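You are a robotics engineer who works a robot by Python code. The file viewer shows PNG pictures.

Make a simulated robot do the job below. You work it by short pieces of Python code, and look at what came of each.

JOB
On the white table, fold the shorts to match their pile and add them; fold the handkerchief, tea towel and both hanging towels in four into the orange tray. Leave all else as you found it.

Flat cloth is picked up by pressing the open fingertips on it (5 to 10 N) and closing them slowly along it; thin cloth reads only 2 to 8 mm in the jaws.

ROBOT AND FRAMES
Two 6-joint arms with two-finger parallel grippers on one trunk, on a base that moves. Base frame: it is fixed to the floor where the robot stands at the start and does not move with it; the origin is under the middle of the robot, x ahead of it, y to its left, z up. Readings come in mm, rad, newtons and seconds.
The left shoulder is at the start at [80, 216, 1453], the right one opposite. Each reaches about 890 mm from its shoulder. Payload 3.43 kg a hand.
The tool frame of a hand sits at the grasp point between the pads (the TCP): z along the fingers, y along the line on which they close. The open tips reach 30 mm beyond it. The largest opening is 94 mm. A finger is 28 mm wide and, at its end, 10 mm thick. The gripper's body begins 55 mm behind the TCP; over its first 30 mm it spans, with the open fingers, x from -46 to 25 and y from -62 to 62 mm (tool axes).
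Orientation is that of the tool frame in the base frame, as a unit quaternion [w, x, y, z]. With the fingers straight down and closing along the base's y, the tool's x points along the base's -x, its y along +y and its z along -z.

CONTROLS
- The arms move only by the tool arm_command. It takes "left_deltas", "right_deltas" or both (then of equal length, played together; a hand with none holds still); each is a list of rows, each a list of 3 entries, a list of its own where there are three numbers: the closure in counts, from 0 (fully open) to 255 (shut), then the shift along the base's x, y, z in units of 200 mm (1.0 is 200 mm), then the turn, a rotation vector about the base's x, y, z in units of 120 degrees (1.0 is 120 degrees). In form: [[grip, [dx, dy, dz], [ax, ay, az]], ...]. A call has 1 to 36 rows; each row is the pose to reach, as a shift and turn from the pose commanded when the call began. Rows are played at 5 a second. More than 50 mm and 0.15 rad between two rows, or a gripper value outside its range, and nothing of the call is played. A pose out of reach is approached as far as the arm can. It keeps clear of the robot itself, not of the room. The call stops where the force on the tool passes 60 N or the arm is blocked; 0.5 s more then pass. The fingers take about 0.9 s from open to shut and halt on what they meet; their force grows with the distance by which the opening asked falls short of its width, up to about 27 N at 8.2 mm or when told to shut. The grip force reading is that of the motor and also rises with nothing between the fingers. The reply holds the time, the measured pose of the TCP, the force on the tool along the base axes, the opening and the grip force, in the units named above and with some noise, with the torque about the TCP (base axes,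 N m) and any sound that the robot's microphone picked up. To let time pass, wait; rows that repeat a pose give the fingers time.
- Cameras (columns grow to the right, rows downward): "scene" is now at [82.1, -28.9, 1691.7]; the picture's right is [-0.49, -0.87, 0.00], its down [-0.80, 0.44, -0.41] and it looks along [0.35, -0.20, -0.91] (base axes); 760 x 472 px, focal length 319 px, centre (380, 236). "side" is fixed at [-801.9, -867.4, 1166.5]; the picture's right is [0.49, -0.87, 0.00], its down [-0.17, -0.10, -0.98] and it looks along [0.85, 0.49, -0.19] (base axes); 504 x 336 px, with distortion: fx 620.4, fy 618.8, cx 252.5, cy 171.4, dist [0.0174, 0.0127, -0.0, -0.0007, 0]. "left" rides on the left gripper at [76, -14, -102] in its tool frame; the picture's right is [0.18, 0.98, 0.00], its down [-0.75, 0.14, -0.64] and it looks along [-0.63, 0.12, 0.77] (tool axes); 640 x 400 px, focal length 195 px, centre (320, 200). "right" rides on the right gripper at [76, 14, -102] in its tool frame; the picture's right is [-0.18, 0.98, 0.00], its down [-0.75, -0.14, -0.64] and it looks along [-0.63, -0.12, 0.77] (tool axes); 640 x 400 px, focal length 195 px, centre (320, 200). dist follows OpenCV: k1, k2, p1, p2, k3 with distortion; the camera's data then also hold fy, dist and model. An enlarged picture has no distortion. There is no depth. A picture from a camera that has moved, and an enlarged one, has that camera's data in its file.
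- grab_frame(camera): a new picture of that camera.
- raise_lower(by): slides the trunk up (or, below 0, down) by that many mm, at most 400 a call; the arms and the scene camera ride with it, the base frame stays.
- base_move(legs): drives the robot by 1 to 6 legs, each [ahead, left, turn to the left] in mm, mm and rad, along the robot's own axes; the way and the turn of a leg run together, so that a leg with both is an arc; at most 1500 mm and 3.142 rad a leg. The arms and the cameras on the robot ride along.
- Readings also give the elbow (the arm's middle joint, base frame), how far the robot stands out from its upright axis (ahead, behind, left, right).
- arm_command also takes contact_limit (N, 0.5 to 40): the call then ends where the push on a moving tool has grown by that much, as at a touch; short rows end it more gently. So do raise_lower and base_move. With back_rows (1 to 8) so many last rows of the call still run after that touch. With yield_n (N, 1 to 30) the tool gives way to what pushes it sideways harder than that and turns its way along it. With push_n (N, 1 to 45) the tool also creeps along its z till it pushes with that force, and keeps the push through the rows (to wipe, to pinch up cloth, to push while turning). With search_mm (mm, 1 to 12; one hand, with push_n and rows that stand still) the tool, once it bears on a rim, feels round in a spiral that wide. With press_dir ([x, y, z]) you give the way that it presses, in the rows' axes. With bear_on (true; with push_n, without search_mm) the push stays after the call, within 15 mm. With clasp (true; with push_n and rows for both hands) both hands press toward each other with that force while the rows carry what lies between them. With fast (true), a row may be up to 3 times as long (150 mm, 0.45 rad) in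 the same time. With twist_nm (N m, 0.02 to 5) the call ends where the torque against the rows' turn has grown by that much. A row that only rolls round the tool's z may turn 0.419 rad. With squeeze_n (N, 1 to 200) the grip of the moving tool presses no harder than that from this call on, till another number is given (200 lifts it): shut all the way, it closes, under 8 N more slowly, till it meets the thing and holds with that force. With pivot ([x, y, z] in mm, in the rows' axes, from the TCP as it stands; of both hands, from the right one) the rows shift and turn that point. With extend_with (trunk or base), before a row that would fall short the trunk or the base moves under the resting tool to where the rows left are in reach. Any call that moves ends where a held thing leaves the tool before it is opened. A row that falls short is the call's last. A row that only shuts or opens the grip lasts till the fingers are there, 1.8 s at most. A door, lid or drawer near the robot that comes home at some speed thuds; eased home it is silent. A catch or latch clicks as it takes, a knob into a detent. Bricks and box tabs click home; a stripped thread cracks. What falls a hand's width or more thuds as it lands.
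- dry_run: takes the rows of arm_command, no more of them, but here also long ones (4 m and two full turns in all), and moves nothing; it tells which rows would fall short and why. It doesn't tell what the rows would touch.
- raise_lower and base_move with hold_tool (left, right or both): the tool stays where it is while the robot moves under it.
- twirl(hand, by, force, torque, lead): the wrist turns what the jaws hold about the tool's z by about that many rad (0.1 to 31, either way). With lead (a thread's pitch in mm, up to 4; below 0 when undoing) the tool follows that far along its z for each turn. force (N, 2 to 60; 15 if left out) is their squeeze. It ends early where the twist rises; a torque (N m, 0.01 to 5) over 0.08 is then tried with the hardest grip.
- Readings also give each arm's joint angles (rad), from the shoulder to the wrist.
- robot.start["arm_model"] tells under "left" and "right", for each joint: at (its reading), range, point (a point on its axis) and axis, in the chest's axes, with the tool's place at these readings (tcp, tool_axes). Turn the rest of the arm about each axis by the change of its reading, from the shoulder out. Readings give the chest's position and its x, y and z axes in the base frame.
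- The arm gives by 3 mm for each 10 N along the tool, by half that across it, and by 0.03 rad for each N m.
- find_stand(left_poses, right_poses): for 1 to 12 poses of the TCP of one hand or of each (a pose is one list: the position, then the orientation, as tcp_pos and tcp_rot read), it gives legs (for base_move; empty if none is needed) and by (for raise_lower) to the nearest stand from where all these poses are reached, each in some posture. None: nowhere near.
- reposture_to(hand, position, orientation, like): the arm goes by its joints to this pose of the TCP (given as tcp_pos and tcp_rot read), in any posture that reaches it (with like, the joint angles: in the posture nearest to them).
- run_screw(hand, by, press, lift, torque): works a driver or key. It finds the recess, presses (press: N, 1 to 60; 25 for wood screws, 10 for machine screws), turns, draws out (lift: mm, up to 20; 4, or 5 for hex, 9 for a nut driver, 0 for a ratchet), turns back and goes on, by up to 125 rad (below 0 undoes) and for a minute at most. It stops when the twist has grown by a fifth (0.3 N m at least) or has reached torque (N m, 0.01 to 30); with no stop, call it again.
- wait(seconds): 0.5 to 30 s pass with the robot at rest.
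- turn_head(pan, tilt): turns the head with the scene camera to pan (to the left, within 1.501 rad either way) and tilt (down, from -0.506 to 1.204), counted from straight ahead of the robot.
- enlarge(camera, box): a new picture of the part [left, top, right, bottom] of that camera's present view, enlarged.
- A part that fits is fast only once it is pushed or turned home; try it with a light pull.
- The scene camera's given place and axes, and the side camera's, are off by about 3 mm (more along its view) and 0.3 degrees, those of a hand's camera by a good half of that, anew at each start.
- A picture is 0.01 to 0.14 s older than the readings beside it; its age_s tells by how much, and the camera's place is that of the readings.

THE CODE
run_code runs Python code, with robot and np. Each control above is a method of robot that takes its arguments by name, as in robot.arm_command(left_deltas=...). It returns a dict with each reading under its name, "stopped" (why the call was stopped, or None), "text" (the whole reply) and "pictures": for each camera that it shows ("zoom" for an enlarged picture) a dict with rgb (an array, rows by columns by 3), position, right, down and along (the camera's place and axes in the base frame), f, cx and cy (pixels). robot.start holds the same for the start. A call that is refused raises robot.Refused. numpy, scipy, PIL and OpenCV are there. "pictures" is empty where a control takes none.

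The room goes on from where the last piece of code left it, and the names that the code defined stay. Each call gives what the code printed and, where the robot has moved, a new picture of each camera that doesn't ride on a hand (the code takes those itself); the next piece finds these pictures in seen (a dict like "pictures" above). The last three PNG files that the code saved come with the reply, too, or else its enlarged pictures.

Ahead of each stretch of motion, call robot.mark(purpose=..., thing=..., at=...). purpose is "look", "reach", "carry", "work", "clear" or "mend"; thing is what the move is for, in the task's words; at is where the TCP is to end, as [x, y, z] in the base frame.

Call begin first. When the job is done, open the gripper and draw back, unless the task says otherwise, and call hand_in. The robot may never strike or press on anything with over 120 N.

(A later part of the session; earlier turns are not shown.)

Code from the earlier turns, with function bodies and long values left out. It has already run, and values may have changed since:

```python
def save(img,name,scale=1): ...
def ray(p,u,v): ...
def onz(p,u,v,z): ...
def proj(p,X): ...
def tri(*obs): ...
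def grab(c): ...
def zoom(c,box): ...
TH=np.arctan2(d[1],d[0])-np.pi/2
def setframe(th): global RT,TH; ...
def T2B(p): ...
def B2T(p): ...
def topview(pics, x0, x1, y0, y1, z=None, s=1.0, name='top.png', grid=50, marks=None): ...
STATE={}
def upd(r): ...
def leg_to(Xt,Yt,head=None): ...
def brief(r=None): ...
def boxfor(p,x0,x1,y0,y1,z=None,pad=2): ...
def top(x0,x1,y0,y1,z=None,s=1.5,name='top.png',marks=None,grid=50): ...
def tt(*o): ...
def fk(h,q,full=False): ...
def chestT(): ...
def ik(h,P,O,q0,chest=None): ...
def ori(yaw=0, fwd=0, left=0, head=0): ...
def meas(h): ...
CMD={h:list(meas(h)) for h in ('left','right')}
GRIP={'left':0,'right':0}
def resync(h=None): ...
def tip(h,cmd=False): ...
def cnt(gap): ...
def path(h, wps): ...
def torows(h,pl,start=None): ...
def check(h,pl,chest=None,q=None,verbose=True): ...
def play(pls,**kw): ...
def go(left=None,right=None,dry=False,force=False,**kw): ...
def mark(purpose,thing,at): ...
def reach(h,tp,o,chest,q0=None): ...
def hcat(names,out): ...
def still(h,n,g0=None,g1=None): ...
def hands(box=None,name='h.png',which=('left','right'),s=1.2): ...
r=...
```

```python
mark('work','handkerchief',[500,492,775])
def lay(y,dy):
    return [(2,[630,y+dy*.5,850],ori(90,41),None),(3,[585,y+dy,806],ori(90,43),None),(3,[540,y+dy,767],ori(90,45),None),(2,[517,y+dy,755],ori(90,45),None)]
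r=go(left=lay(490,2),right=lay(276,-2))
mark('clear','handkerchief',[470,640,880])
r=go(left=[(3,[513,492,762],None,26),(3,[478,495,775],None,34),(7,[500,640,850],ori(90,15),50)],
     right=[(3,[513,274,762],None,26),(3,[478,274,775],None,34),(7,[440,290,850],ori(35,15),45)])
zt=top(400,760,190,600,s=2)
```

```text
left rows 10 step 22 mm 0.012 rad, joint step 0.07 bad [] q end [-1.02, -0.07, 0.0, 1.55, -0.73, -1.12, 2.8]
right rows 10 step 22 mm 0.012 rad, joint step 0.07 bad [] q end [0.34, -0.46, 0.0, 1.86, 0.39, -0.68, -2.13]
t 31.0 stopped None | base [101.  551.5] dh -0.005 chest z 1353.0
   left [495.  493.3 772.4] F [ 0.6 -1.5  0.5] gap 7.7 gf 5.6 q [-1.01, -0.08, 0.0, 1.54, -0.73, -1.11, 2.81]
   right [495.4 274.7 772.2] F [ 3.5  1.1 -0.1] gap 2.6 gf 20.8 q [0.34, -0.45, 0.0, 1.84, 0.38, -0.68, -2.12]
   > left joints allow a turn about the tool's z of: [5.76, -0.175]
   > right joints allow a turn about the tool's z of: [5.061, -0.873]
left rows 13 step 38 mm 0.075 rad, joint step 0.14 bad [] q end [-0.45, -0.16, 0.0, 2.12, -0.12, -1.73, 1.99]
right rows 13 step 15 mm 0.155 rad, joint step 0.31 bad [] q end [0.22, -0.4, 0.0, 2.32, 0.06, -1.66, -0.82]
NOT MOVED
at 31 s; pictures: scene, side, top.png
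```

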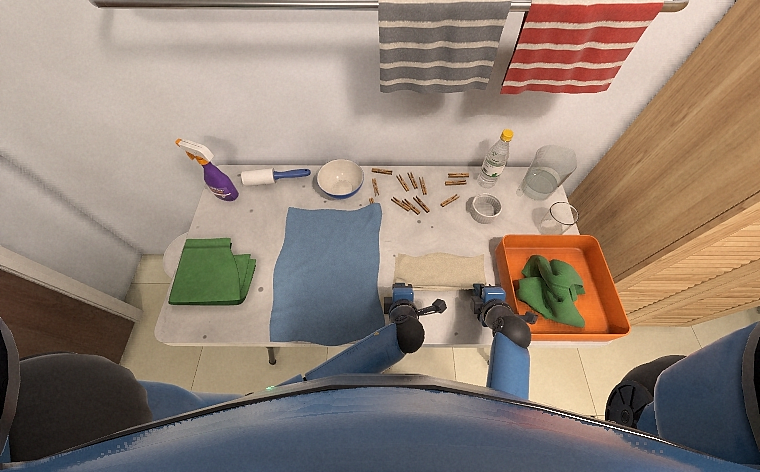

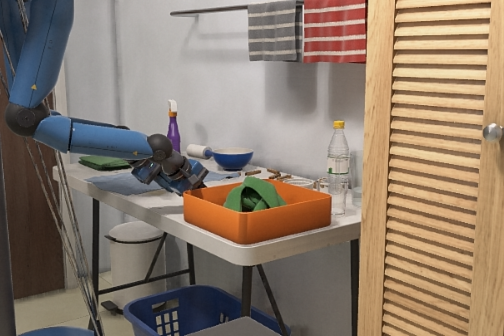

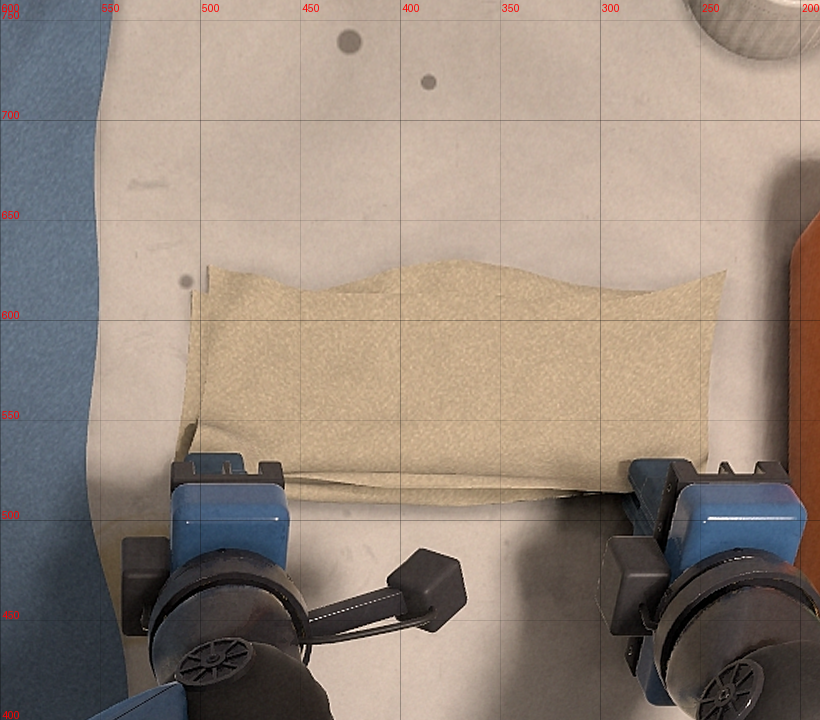

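```python
mark('clear','handkerchief',[470,640,880])
r=go(left=[(3,[512,492,762],None,26),(3,[478,495,775],None,34),(9,[500,660,850],ori(90,15),44)],
     right=[(3,[512,274,762],None,26),(3,[478,274,778],ori(88,43),34),(9,[450,300,850],ori(25,15),40)])
zt=top(400,760,190,600,s=2)
```

```text
left rows 15 step 33 mm 0.058 rad, joint step 0.13 bad [] q end [-0.39, -0.18, 0.0, 2.14, -0.1, -1.72, 1.93]
right rows 15 step 15 mm 0.133 rad, joint step 0.25 bad [] q end [0.17, -0.38, 0.0, 2.3, 0.04, -1.66, -0.59]
  resync left off by [  -1.7 -166.9 -100. ]
  resync right off by [  51.5  -26.3 -101.6]
t 31.8 stopped None | base [101.  551.5] dh -0.005 chest z 1353.1
   left [490.5 493.1 779. ] F [ 1.9  0.9 -0.3] gap 25.7 gf 0.1 q [-1.02, -0.09, 0.0, 1.57, -0.73, -1.13, 2.8]
   right [493.7 273.7 777.4] F [3.  1.1 2. ] gap 25.2 gf 0.2 q [0.35, -0.46, 0.0, 1.86, 0.39, -0.7, -2.14]
   > right hand out of reach, approached as far as the arm can: row 3 (row 3: the arm would meet the robot's body; short by 4.0 mm and 0.0 rad)
   > left joints allow a turn about the tool's z of: [5.76, -0.175]
   > right joints allow a turn about the tool's z of: [0.0, -0.873]
at 32 s; pictures: scene, side, top.png
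```

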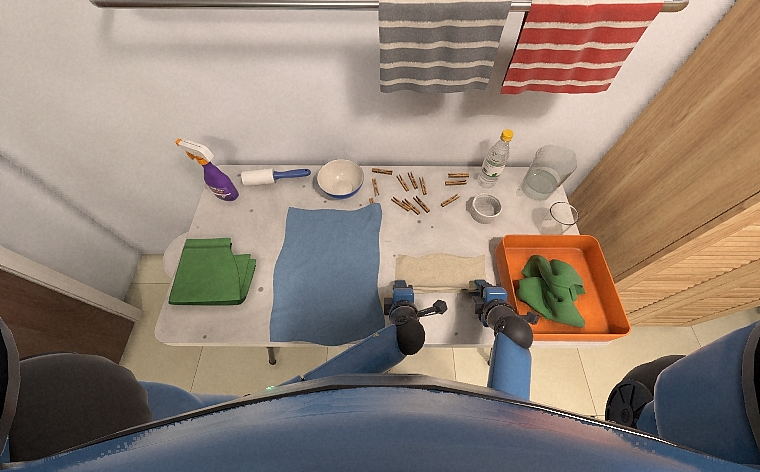

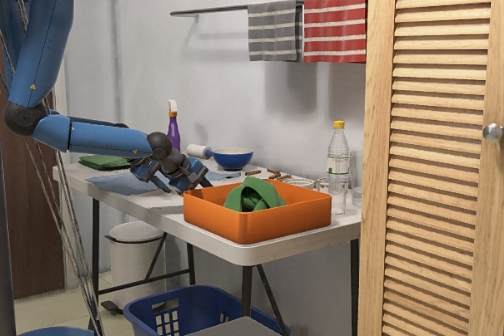

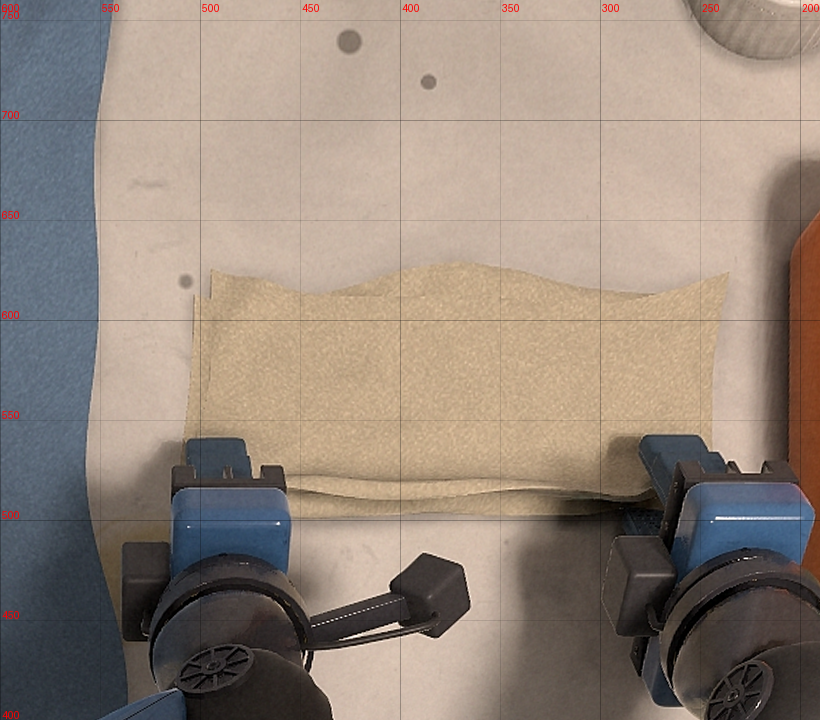

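```python
GRIP['left']=GRIP['right']=cnt(26)
def dry(pls):
    n=max(len(v) for v in pls.values())
    full={h:v+[v[-1]]*(n-len(v)) for h,v in pls.items()}
    ix=np.unique(np.linspace(0,n-1,min(n,36)).round().astype(int))
    return robot.dry_run(**{h+'_deltas':torows(h,[v[i] for i in ix]) for h,v in full.items()})
pls={'left':path('left',[(4,[478,495,772],ori(90,32),34),(7,[500,660,850],ori(90,12),42)]),
     'right':path('right',[(4,[478,276,772],ori(88,32),34),(9,[450,310,850],ori(20,10),40)])}
for h in pls: check(h,pls[h])
d=dry(pls); print(d)
```

```text
left rows 11 step 41 mm 0.056 rad, joint step 0.14 bad [] q end [-0.38, -0.15, 0.0, 2.12, -0.08, -1.78, 1.92]
right rows 13 step 13 mm 0.138 rad, joint step 0.20 bad [] q end [0.11, -0.32, 0.0, 2.27, 0.02, -1.78, -0.45]
{'stopped': None, 'text': "right hand would fall short: row 1, 2, 3, 4 (row 1: the arm would meet the robot's body; short by 11.0 mm and 0.052 rad; another posture of the arm reaches the last pose; with extend_with the robot looks for a place from which the rows are in reach)", 'right hand would fall short': "row 1, 2, 3, 4 (row 1: the arm would meet the robot's body; short by 11.0 mm and 0.052 rad; another posture of the arm reaches the last pose; with extend_with the robot looks for a place from which the rows are in reach)", 'pictures': {}}
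at 32 s; pictures: scene, side
```

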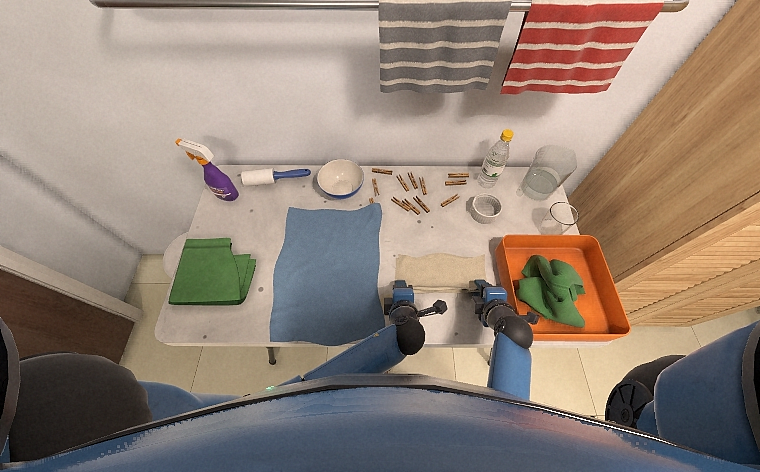

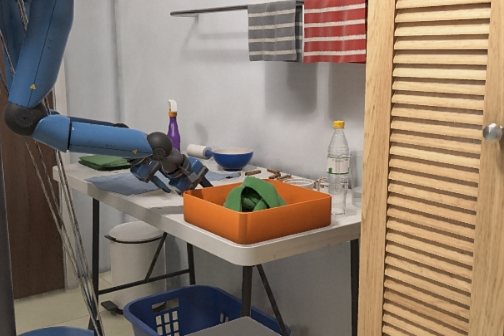

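```python
def go(left=None,right=None,test=False,force=False,**kw):
    pls={h:path(h,w) for h,w in (('left',left),('right',right)) if w}
    oks=[check(h,v)[0] for h,v in pls.items()]
    d=dry(pls); short='fall short' in d['text']
    if short or test: print('DRY:',d['text'])
    if test: return None
    if (short or not all(oks)) and not force:
        print('NOT MOVED'); return None
    r=play(pls,**kw); brief(r); return r
def brief(r=None):
    s=STATE
    print('t',s['time_s'],'stopped',s.get('stopped'),'| base',B2T([*s['robot x, y, heading'][:2],0])[:2],'dh %.3f'%(s['robot x, y, heading'][2]-TH),'chest z',s['chest position'][2])
    for h in ('left','right'):
        print('  ',h,'tip',tip(h),'F',B2T(s[h+'_force']),'gap',s[h+'_finger_gap'],'gf',s[h+'_finger_force'],'q',np.round(s[h+'_joint angles'],2).tolist())
    if r is not None:
        for line in r['text'].split('\n'):
            if not line.startswith(('time_s','left_','right_','trunk travel','robot x','stands out','chest','head pan')) and 'joints allow' not in line: print('   >',line)
mark('clear','handkerchief',[490,660,880])
r=go(left=[(4,[486,495,768],ori(90,24),32),(7,[500,660,850],ori(90,10),42)],
     right=[(4,[486,282,768],ori(88,22),32),(9,[450,320,850],ori(20,8),40)])
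if r: zt=top(400,760,190,600,s=2)
```

```text
left rows 11 step 41 mm 0.091 rad, joint step 0.13 bad [] q end [-0.37, -0.12, 0.0, 2.1, -0.06, -1.82, 1.92]
right rows 13 step 14 mm 0.134 rad, joint step 0.17 bad [] q end [0.06, -0.3, 0.0, 2.26, 0.01, -1.82, -0.41]
t 34.8 stopped None | base [101.  551.5] dh -0.005 chest z 1353.0
   left tip [499.3 659.9 849.8] F [-0.5 -0.9  0. ] gap 41.8 gf 0.0 q [-0.36, -0.13, 0.0, 2.11, -0.06, -1.81, 1.92]
   right tip [449.5 320.  848.6] F [ 0.6 -0.8 -2.9] gap 38.6 gf 0.0 q [0.06, -0.3, 0.0, 2.26, 0.01, -1.81, -0.41]
at 35 s; pictures: scene, side, top.png
```

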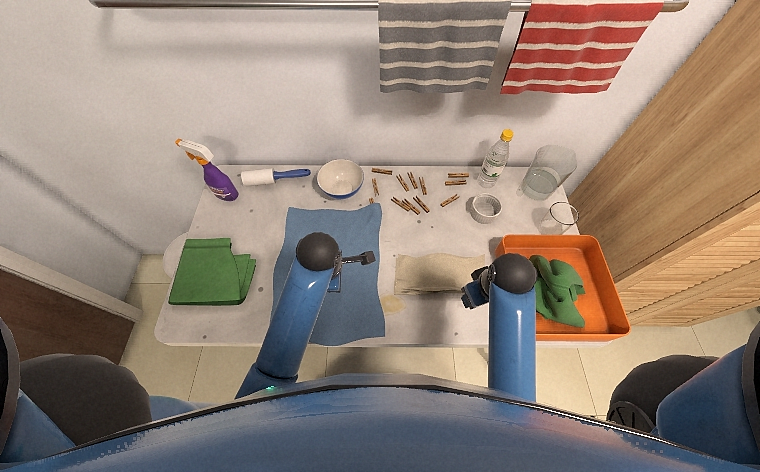

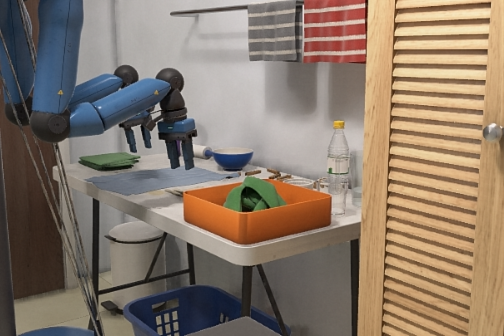

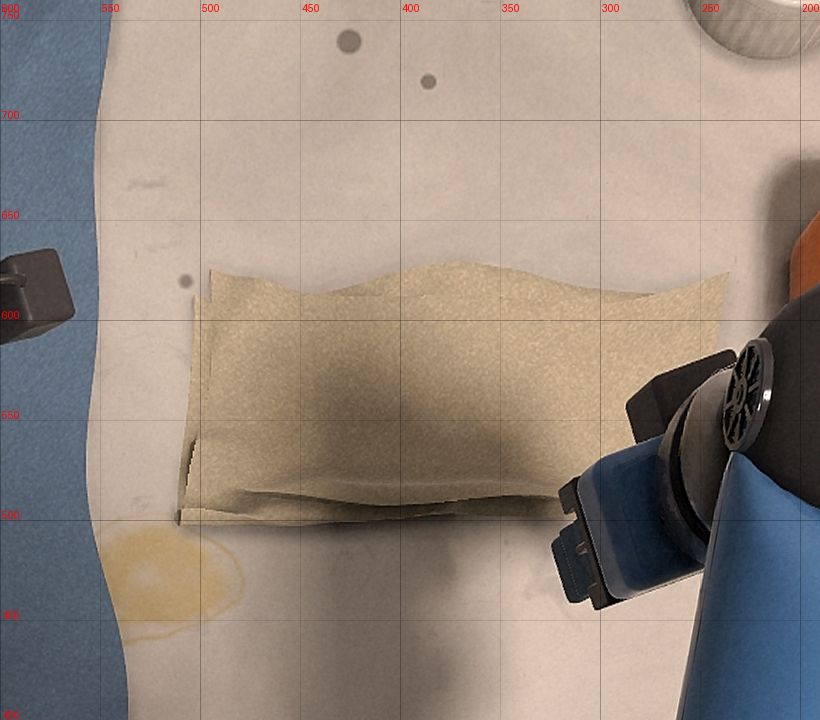

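```python
def pinch(hs,push=8,n=4,pre=4):
    r=play({h:still(h,pre)+still(h,n,g1=255)+still(h,1,255,255) for h in hs},push_n=push); brief(r); return r
mark('reach','handkerchief',[560,374,772])
r=go(right=[(5,[540,366,790],ori(4,2),38),(3,[560,374,747],ori(0,0),38)])
if r:
    pinch(['right'])
    hp=hands([200,60,440,210],which=['right'],s=1.5)
```

```text
right rows 8 step 30 mm 0.060 rad, joint step 0.11 bad [] q end [-0.1, 0.07, 0.0, 1.58, -0.0, -1.65, 0.1]
t 36.9 stopped None | base [101.  551.5] dh -0.005 chest z 1353.1
   left tip [499.8 659.9 849.9] F [-0.7 -0.1  1.1] gap 41.8 gf 0.1 q [-0.36, -0.13, 0.0, 2.11, -0.06, -1.81, 1.92]
   right tip [559.5 374.2 745.6] F [-2.  -1.5 -0.3] gap 38.6 gf 0.1 q [-0.1, 0.07, 0.0, 1.58, 0.0, -1.65, 0.1]
t 44.6 stopped None | base [101.  551.5] dh -0.005 chest z 1353.1
   left tip [499.1 659.9 850.3] F [ 1.  -0.1  0.4] gap 41.8 gf 0.1 q [-0.36, -0.13, 0.0, 2.11, -0.06, -1.81, 1.92]
   right tip [560.7 374.8 741.3] F [-0.7 -1.3  8.8] gap 8.6 gf 2.9 q [-0.11, 0.07, 0.0, 1.56, -0.0, -1.62, 0.1]
at 45 s; pictures: scene, side, h.png
```

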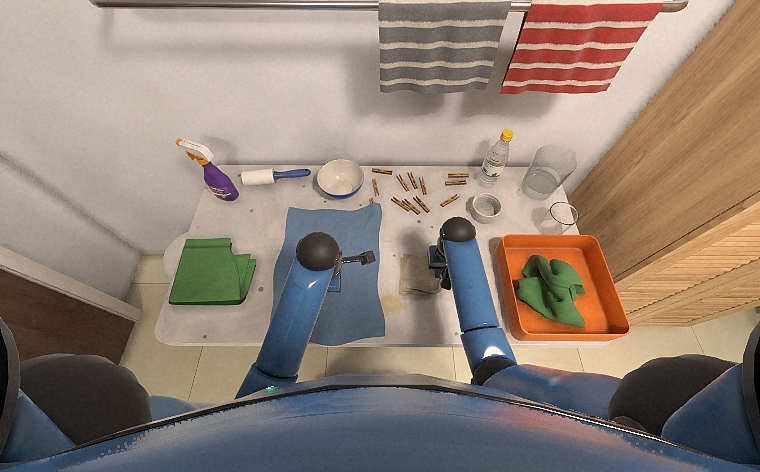

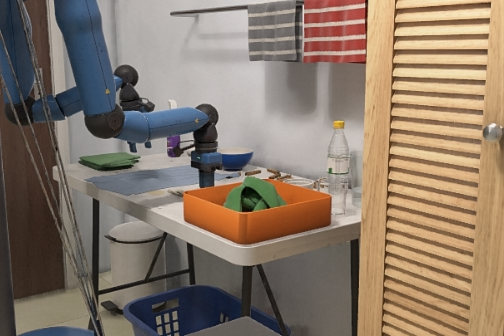

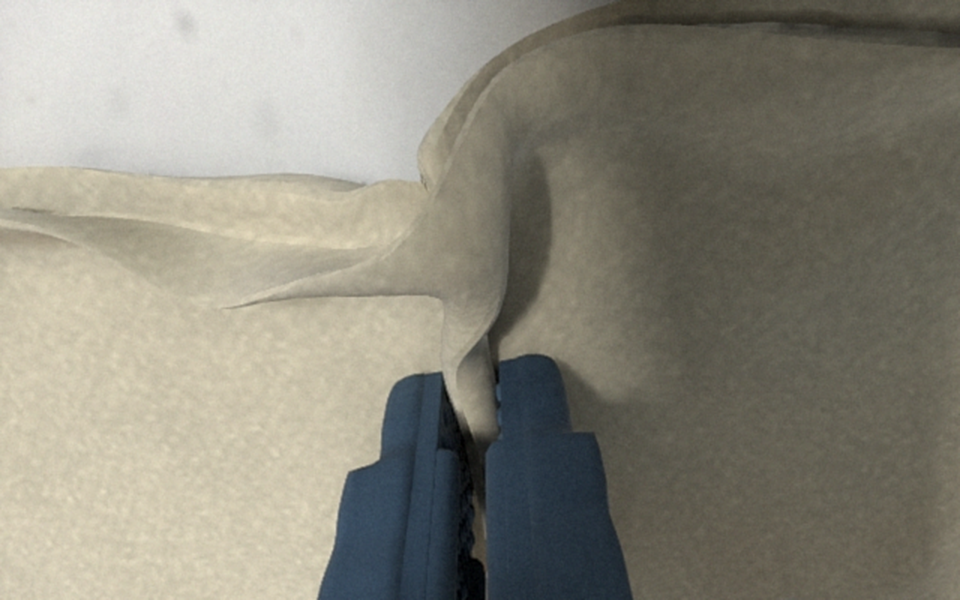

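```python
zt=top(440,700,200,560,s=2.5)
hp=hands(which=['right'],s=1.5)
print(r['text'])
```

```text
time_s: 36.9
left_tcp_pos: [714.5, 411.9, 879.4]
left_tcp_rot: [0.047, -0.548, 0.831, -0.075]
left_force: [-0.7, 0.2, 1.1]
left_torque: [0.09, -0.16, -0.05]
left_finger_gap: 41.8
left_finger_force: 0.1
left_joint angles: [-0.363, -0.129, 0.0, 2.108, -0.063, -1.812, 1.915]
left_elbow: [461.0, 640.0, 989.0]
right_tcp_pos: [661.7, 123.5, 775.6]
right_tcp_rot: [-0.001, 0.2, 0.98, 0.002]
right_force: [-2.4, -0.6, -0.3]
right_torque: [0.05, -0.41, -0.14]
right_finger_gap: 38.6
right_finger_force: 0.1
right_joint angles: [-0.103, 0.07, 0.0, 1.576, 0.003, -1.648, 0.099]
right_elbow: [357.0, 218.0, 994.0]
right joints allow a turn about the tool's z of: [2.793, -2.967]
trunk travel left (down, up): [-684.0, 156.0]
robot x, y, heading: [310.0, 467.2, -0.41]
stands out: [510.0, 380.0, 370.0, 340.0]
chest position: [309.8, 466.3, 1353.1]
chest axes: [[0.9184, -0.3955, -0.0003], [0.3955, 0.9184, 0.0], [0.0003, -0.0001, 1.0]]
head pan, tilt: [0.0, 1.052]
at 45 s; pictures: top.png, h.png
```

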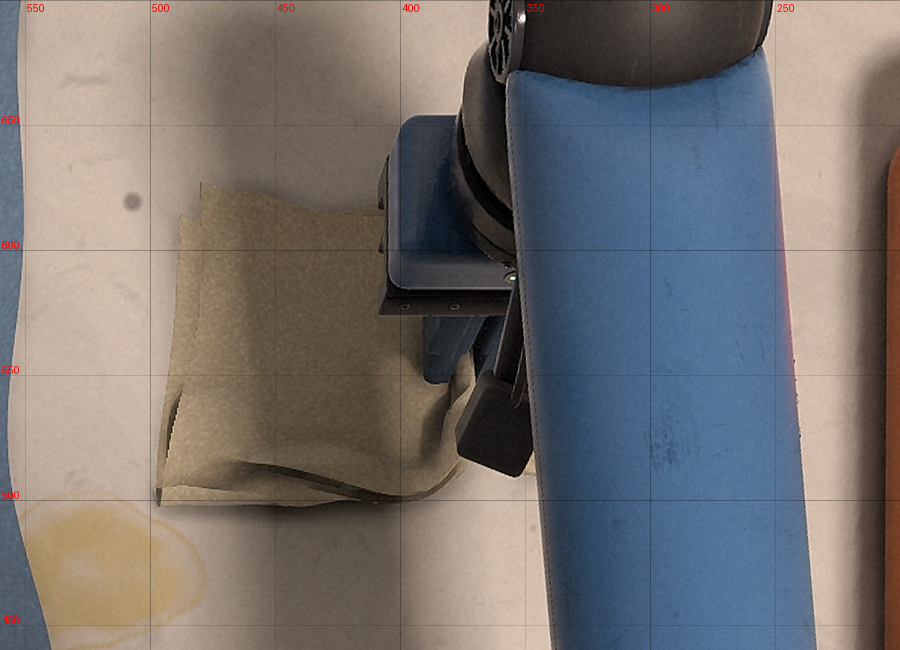

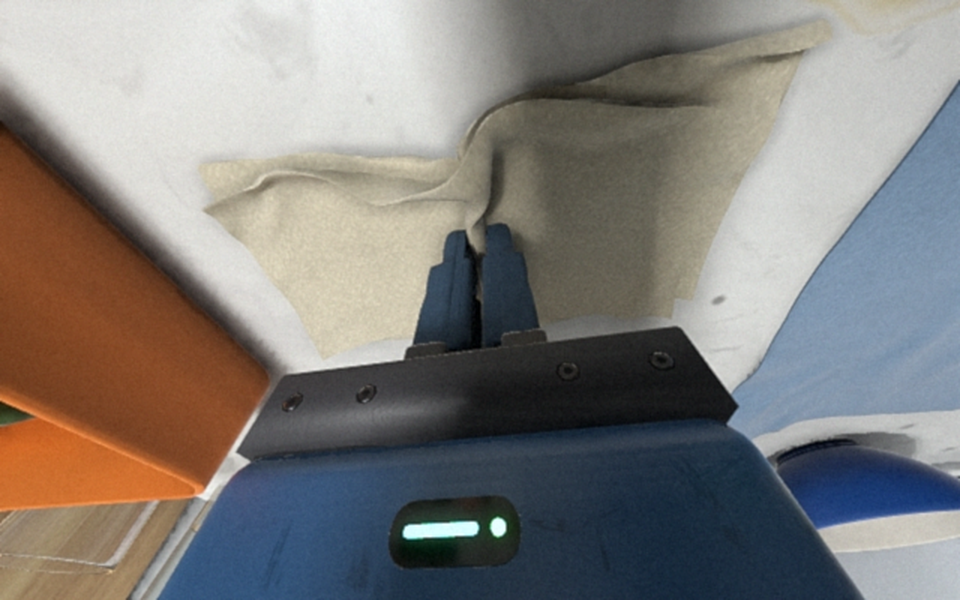

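```python
mark('work','handkerchief',[672,270,900])
r=go(right=[(4,[563,373,790],ori(0,2,-4),None),(4,[600,345,855],ori(0,8,-16),None),(4,[668,265,876],ori(0,10,-30),None)])
if r:
    hp=hands(which=['right'],s=1.5)
    save(zoom('side',[170,110,320,210]),'s.png',2)
    save(zoom('scene',[410,180,560,280]),'a.png',1.3)
```

```text
right rows 12 step 31 mm 0.062 rad, joint step 0.08 bad [] q end [-0.1, 0.29, 0.0, 1.59, -0.54, -1.72, -0.02]
t 47.6 stopped None | base [101.  551.5] dh -0.005 chest z 1353.0
   left tip [499.7 659.8 850. ] F [-0.3  0.7  0.4] gap 41.8 gf 0.1 q [-0.36, -0.13, 0.0, 2.11, -0.06, -1.81, 1.92]
   right tip [666.9 263.9 872.9] F [-0.1 -1.  -2.7] gap 2.4 gf 20.7 q [-0.1, 0.28, 0.0, 1.59, -0.55, -1.72, -0.02]
at 49 s; pictures: scene, side, h.png, s.png, a.png
```

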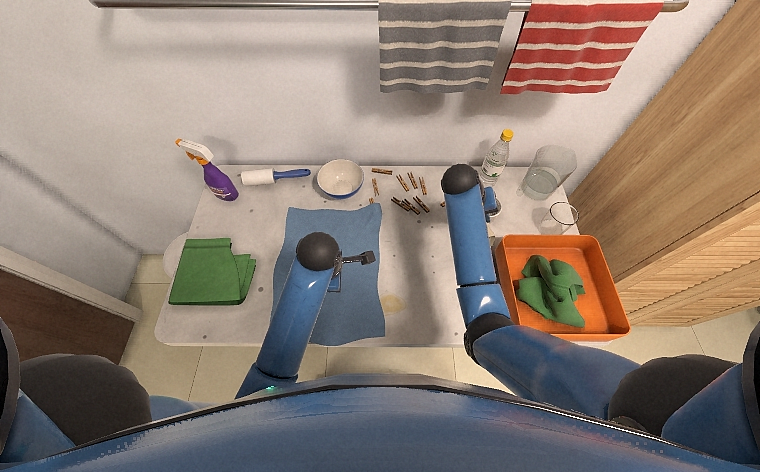

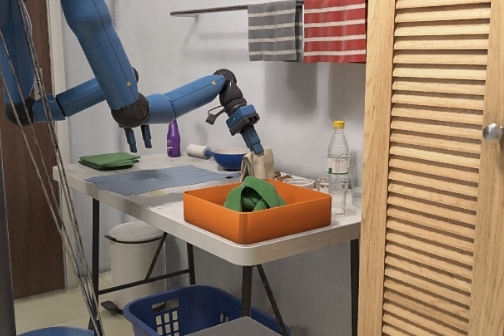

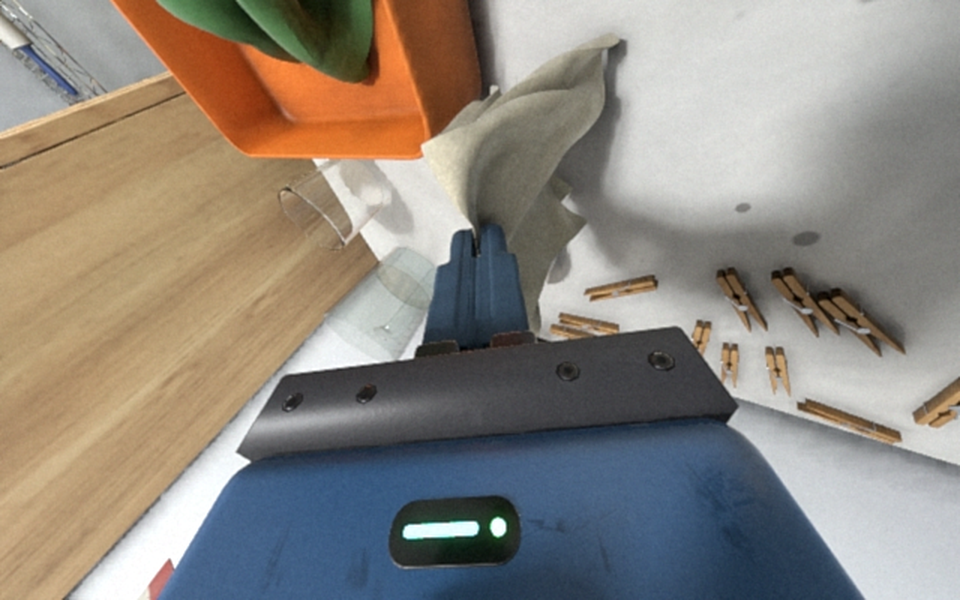

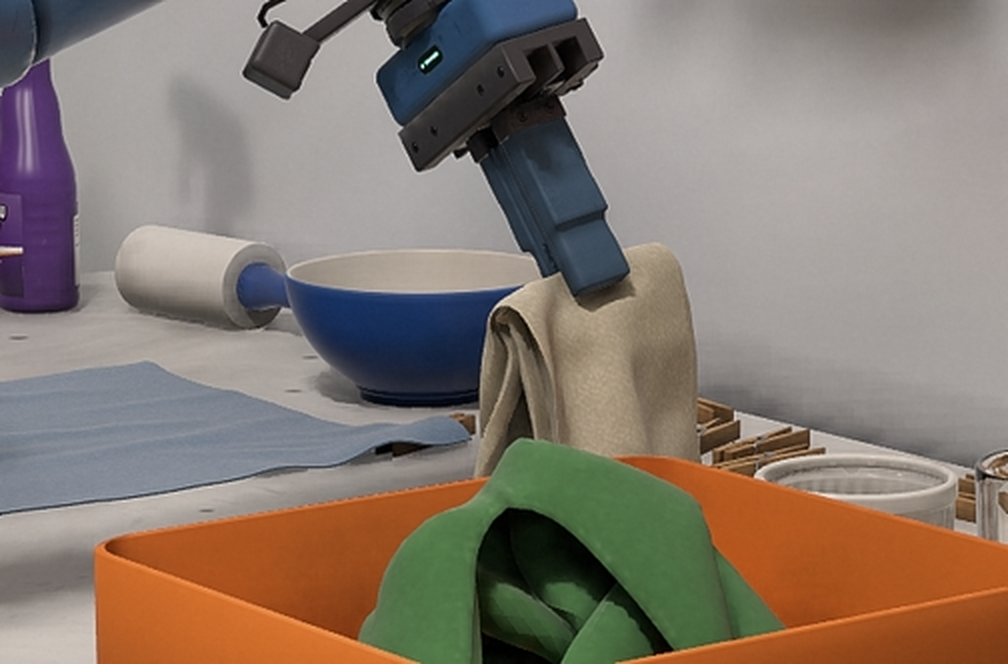

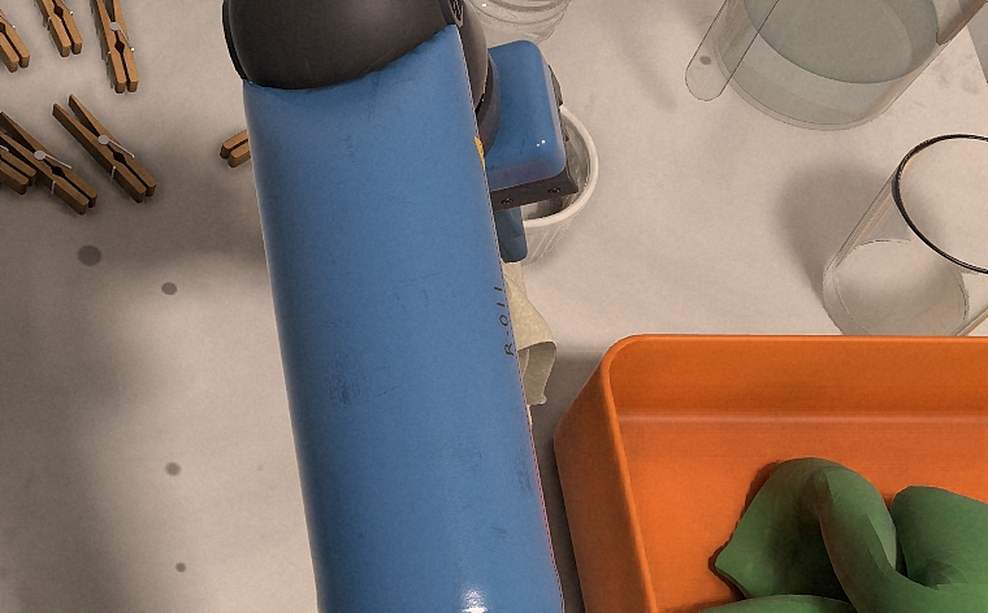

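```python
p=hp['right']
for nm,(u,v) in {'leadnear':(620,40),'trailnear':(495,88),'leadfar':(585,222),'leadfar2':(570,193)}.items():
    print(nm,[B2T(onz(p,u/1.5,v/1.5,z)) for z in (742,755,770)])
zl=zoom('left',[0,0,320,200]); save(zl,'l.png',1.5)
zr_=zoom('right',[250,0,450,240]); save(zr_,'r.png',1.8)
```

```text
leadnear [array([618.6, 298.4, 742. ]), array([615.8, 300.8, 755. ]), array([612.7, 303.6, 770. ])]
trailnear [array([634.2, 215.4, 742. ]), array([630.6, 222.6, 755. ]), array([626.4, 230.9, 770. ])]
leadfar [array([743.6, 283.8, 742. ]), array([733.6, 287. , 755. ]), array([722.1, 290.8, 770. ])]
leadfar2 [array([715.6, 270.3, 742. ]), array([707.2, 274.3, 755. ]), array([697.6, 279. , 770. ])]
at 50 s; pictures: l.png, r.png
```

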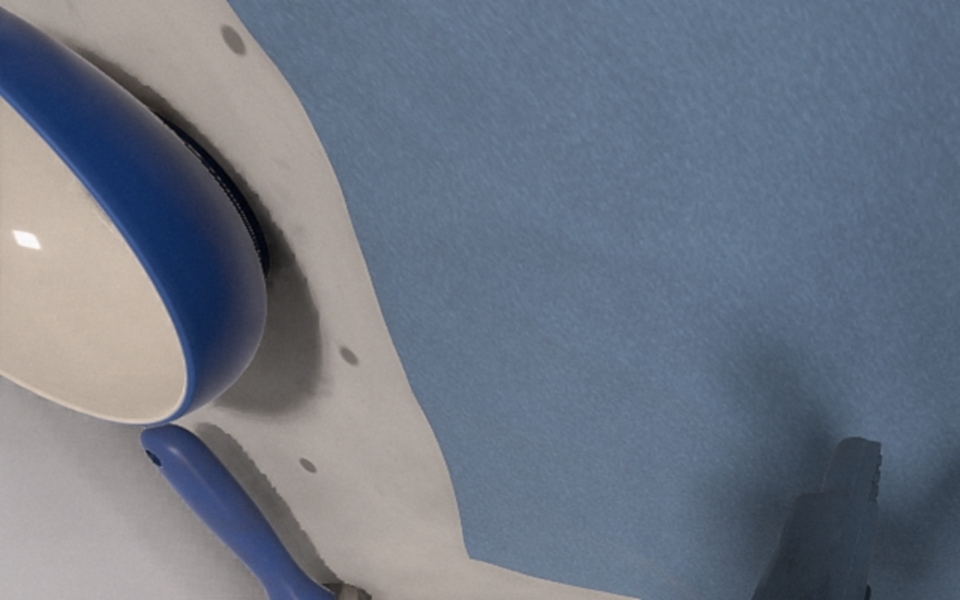

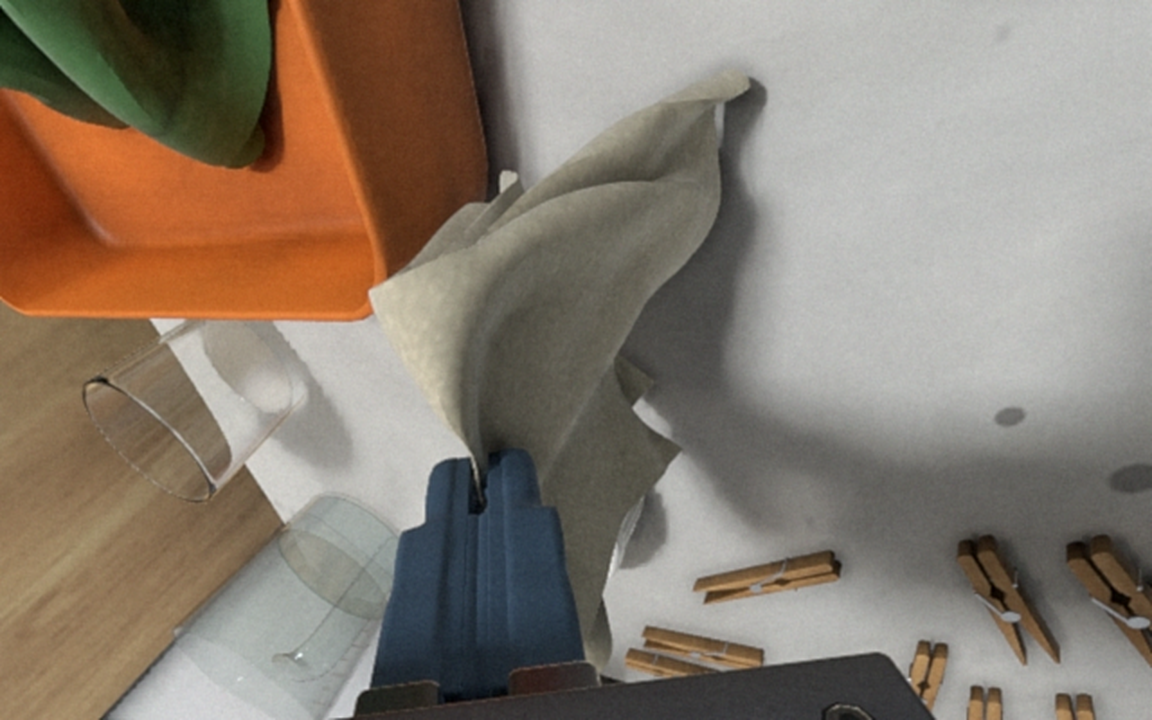

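```python
mark('work','handkerchief',[668,445,778])
r=go(right=[(4,[669,322,862],ori(0,10,-32),None),(2,[670,358,838],ori(0,10,-34),None),(3,[672,398,795],ori(0,10,-36),None),(2,[673,420,765],ori(0,10,-38),None),(2,[673,428,754],ori(0,10,-38),None)],
     left=[(13,[560,825,810],ori(90,4),38)])
if r:
    hp=hands(which=['right'],s=1.5)
    zt=top(540,800,220,500,s=2.5)
```

```text
left rows 13 step 14 mm 0.008 rad, joint step 0.05 bad [] q end [0.16, 0.04, 0.0, 1.81, 0.01, -1.78, 1.41]
right rows 13 step 23 mm 0.017 rad, joint step 0.13 bad [] q end [-0.48, 0.54, 0.0, 0.74, -0.67, -1.49, 0.61]
t 53.0 stopped None | base [101.  551.5] dh -0.005 chest z 1353.1
   left tip [559.7 825.  810.4] F [-0.6 -1.6  0.6] gap 38.6 gf 0.1 q [0.17, 0.04, 0.0, 1.81, 0.01, -1.78, 1.41]
   right tip [671.8 427.4 750.5] F [ 0.4 -1.9  0. ] gap 2.4 gf 20.6 q [-0.48, 0.55, 0.0, 0.72, -0.67, -1.48, 0.62]
at 53 s; pictures: scene, side, h.png, top.png
```

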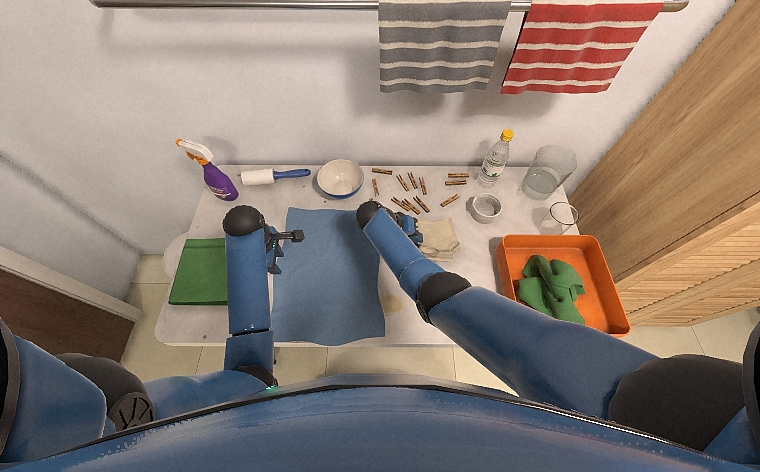

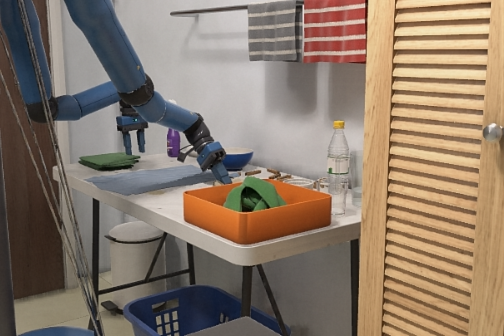

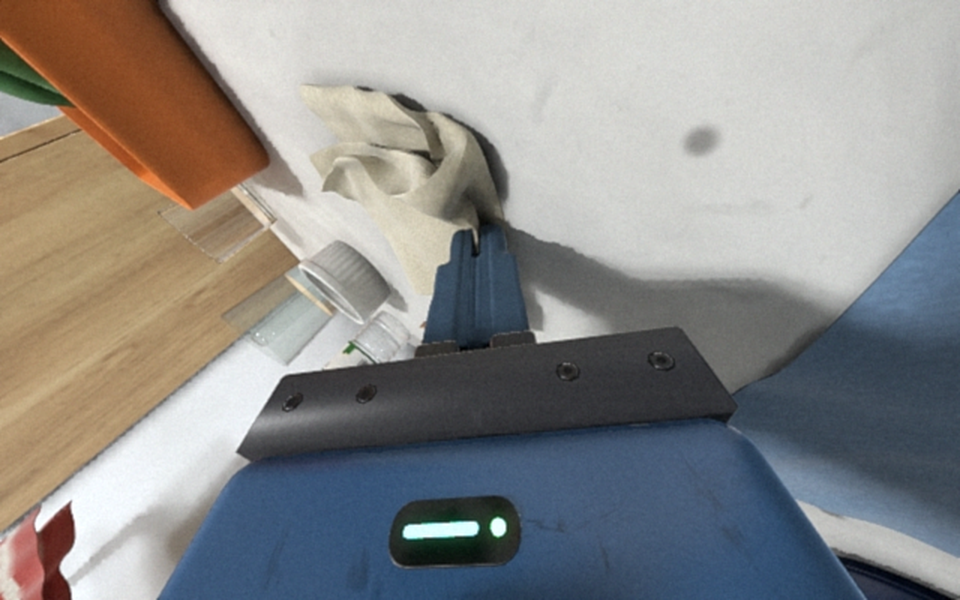

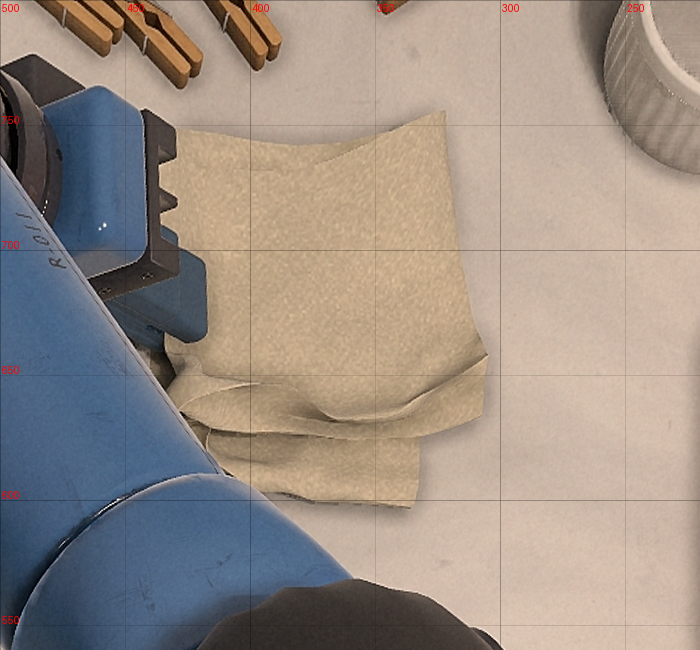

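```python
mark('clear','handkerchief',[560,470,870])
r=go(right=[(3,[673,433,760],None,26),(3,[668,462,772],ori(0,10,-26),30),(6,[560,440,840],ori(0,12,0),32)])
if r:
    hp=hands(which=['right'],s=1.5)
    zt=top(540,800,220,500,s=2.8)
```

```text
right rows 12 step 34 mm 0.076 rad, joint step 0.16 bad [] q end [-0.31, -0.0, 0.0, 1.94, -0.06, -1.74, 0.29]
t 56.1 stopped None | base [101.  551.5] dh -0.005 chest z 1353.0
   left tip [560.1 824.9 810.1] F [ 1.2 -0.2  0.4] gap 38.6 gf 0.0 q [0.16, 0.04, 0.0, 1.82, 0.01, -1.78, 1.41]
   right tip [559.3 439.7 836.5] F [-0.4 -0.2 -1.7] gap 32.9 gf 0.2 q [-0.31, -0.0, 0.0, 1.93, -0.06, -1.73, 0.29]
at 56 s; pictures: scene, side, h.png, top.png
```

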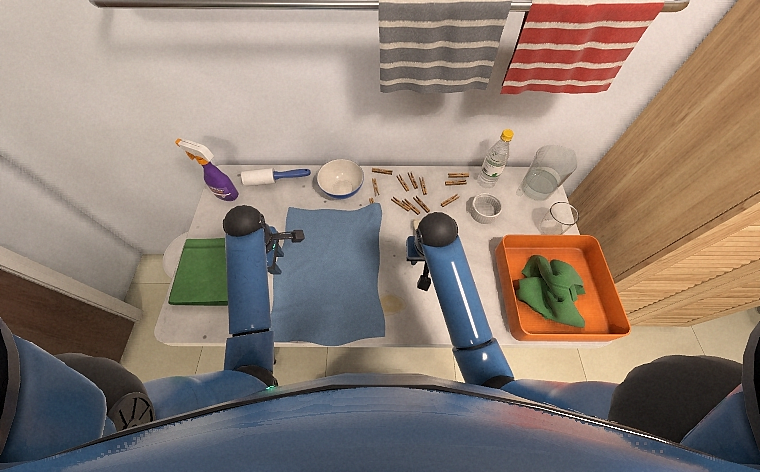

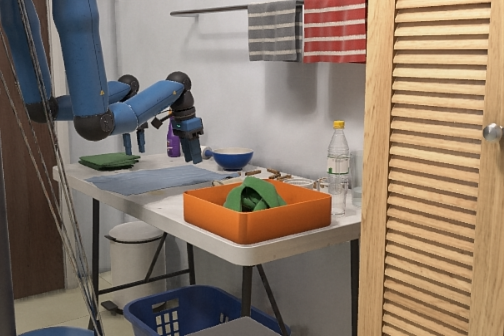

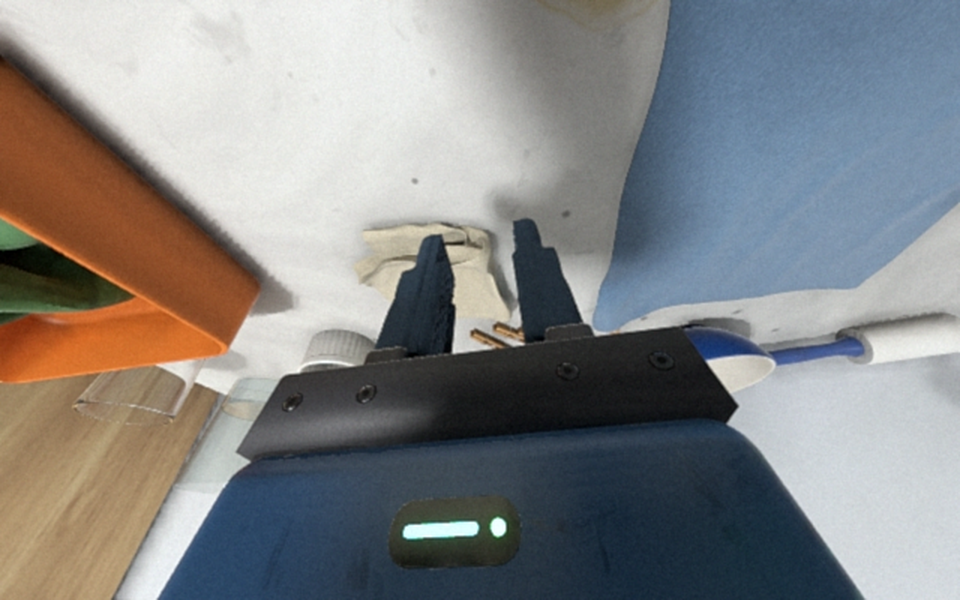

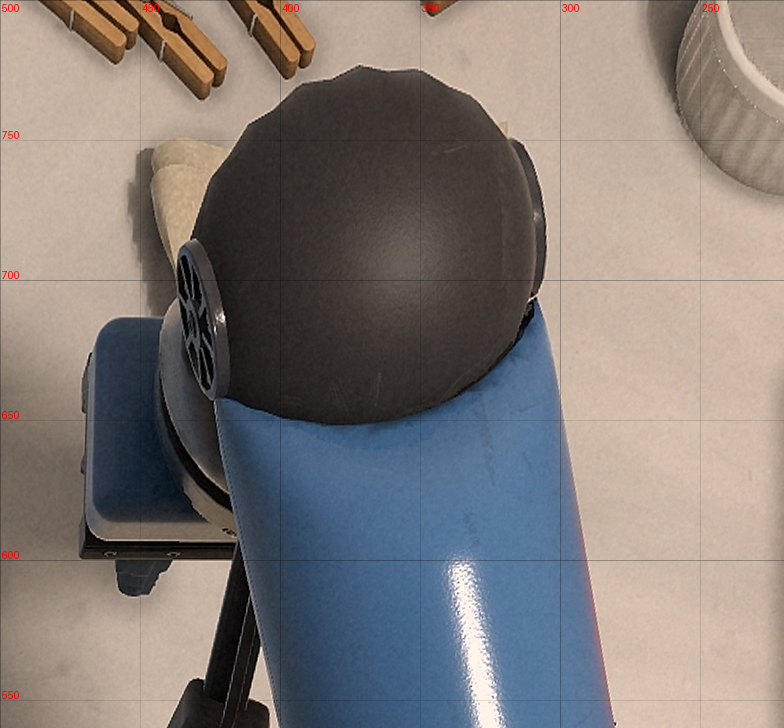

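```python
mark('reach','tea towel',[583,832,790])
r=upd(robot.base_move(legs=[leg_to(100,700)],hold_tool='left')); resync(); brief(r)
zt=top(340,860,260,940,s=1.8)
hp=hands()
```

```text
t 59.5 stopped None | base [ 98.4 698.7] dh 0.004 chest z 1353.0
   left tip [560.5 825.9 810. ] F [-0.1  1.3 -1. ] gap 38.6 gf 0.0 q [-0.25, 0.06, 0.0, 1.78, -0.02, -1.77, 1.81]
   right tip [558.7 591.9 836.6] F [-0.2 -0.5 -1.7] gap 32.9 gf 0.1 q [-0.31, -0.0, 0.0, 1.93, -0.06, -1.73, 0.29]
at 60 s; pictures: scene, side, top.png, h.png
```

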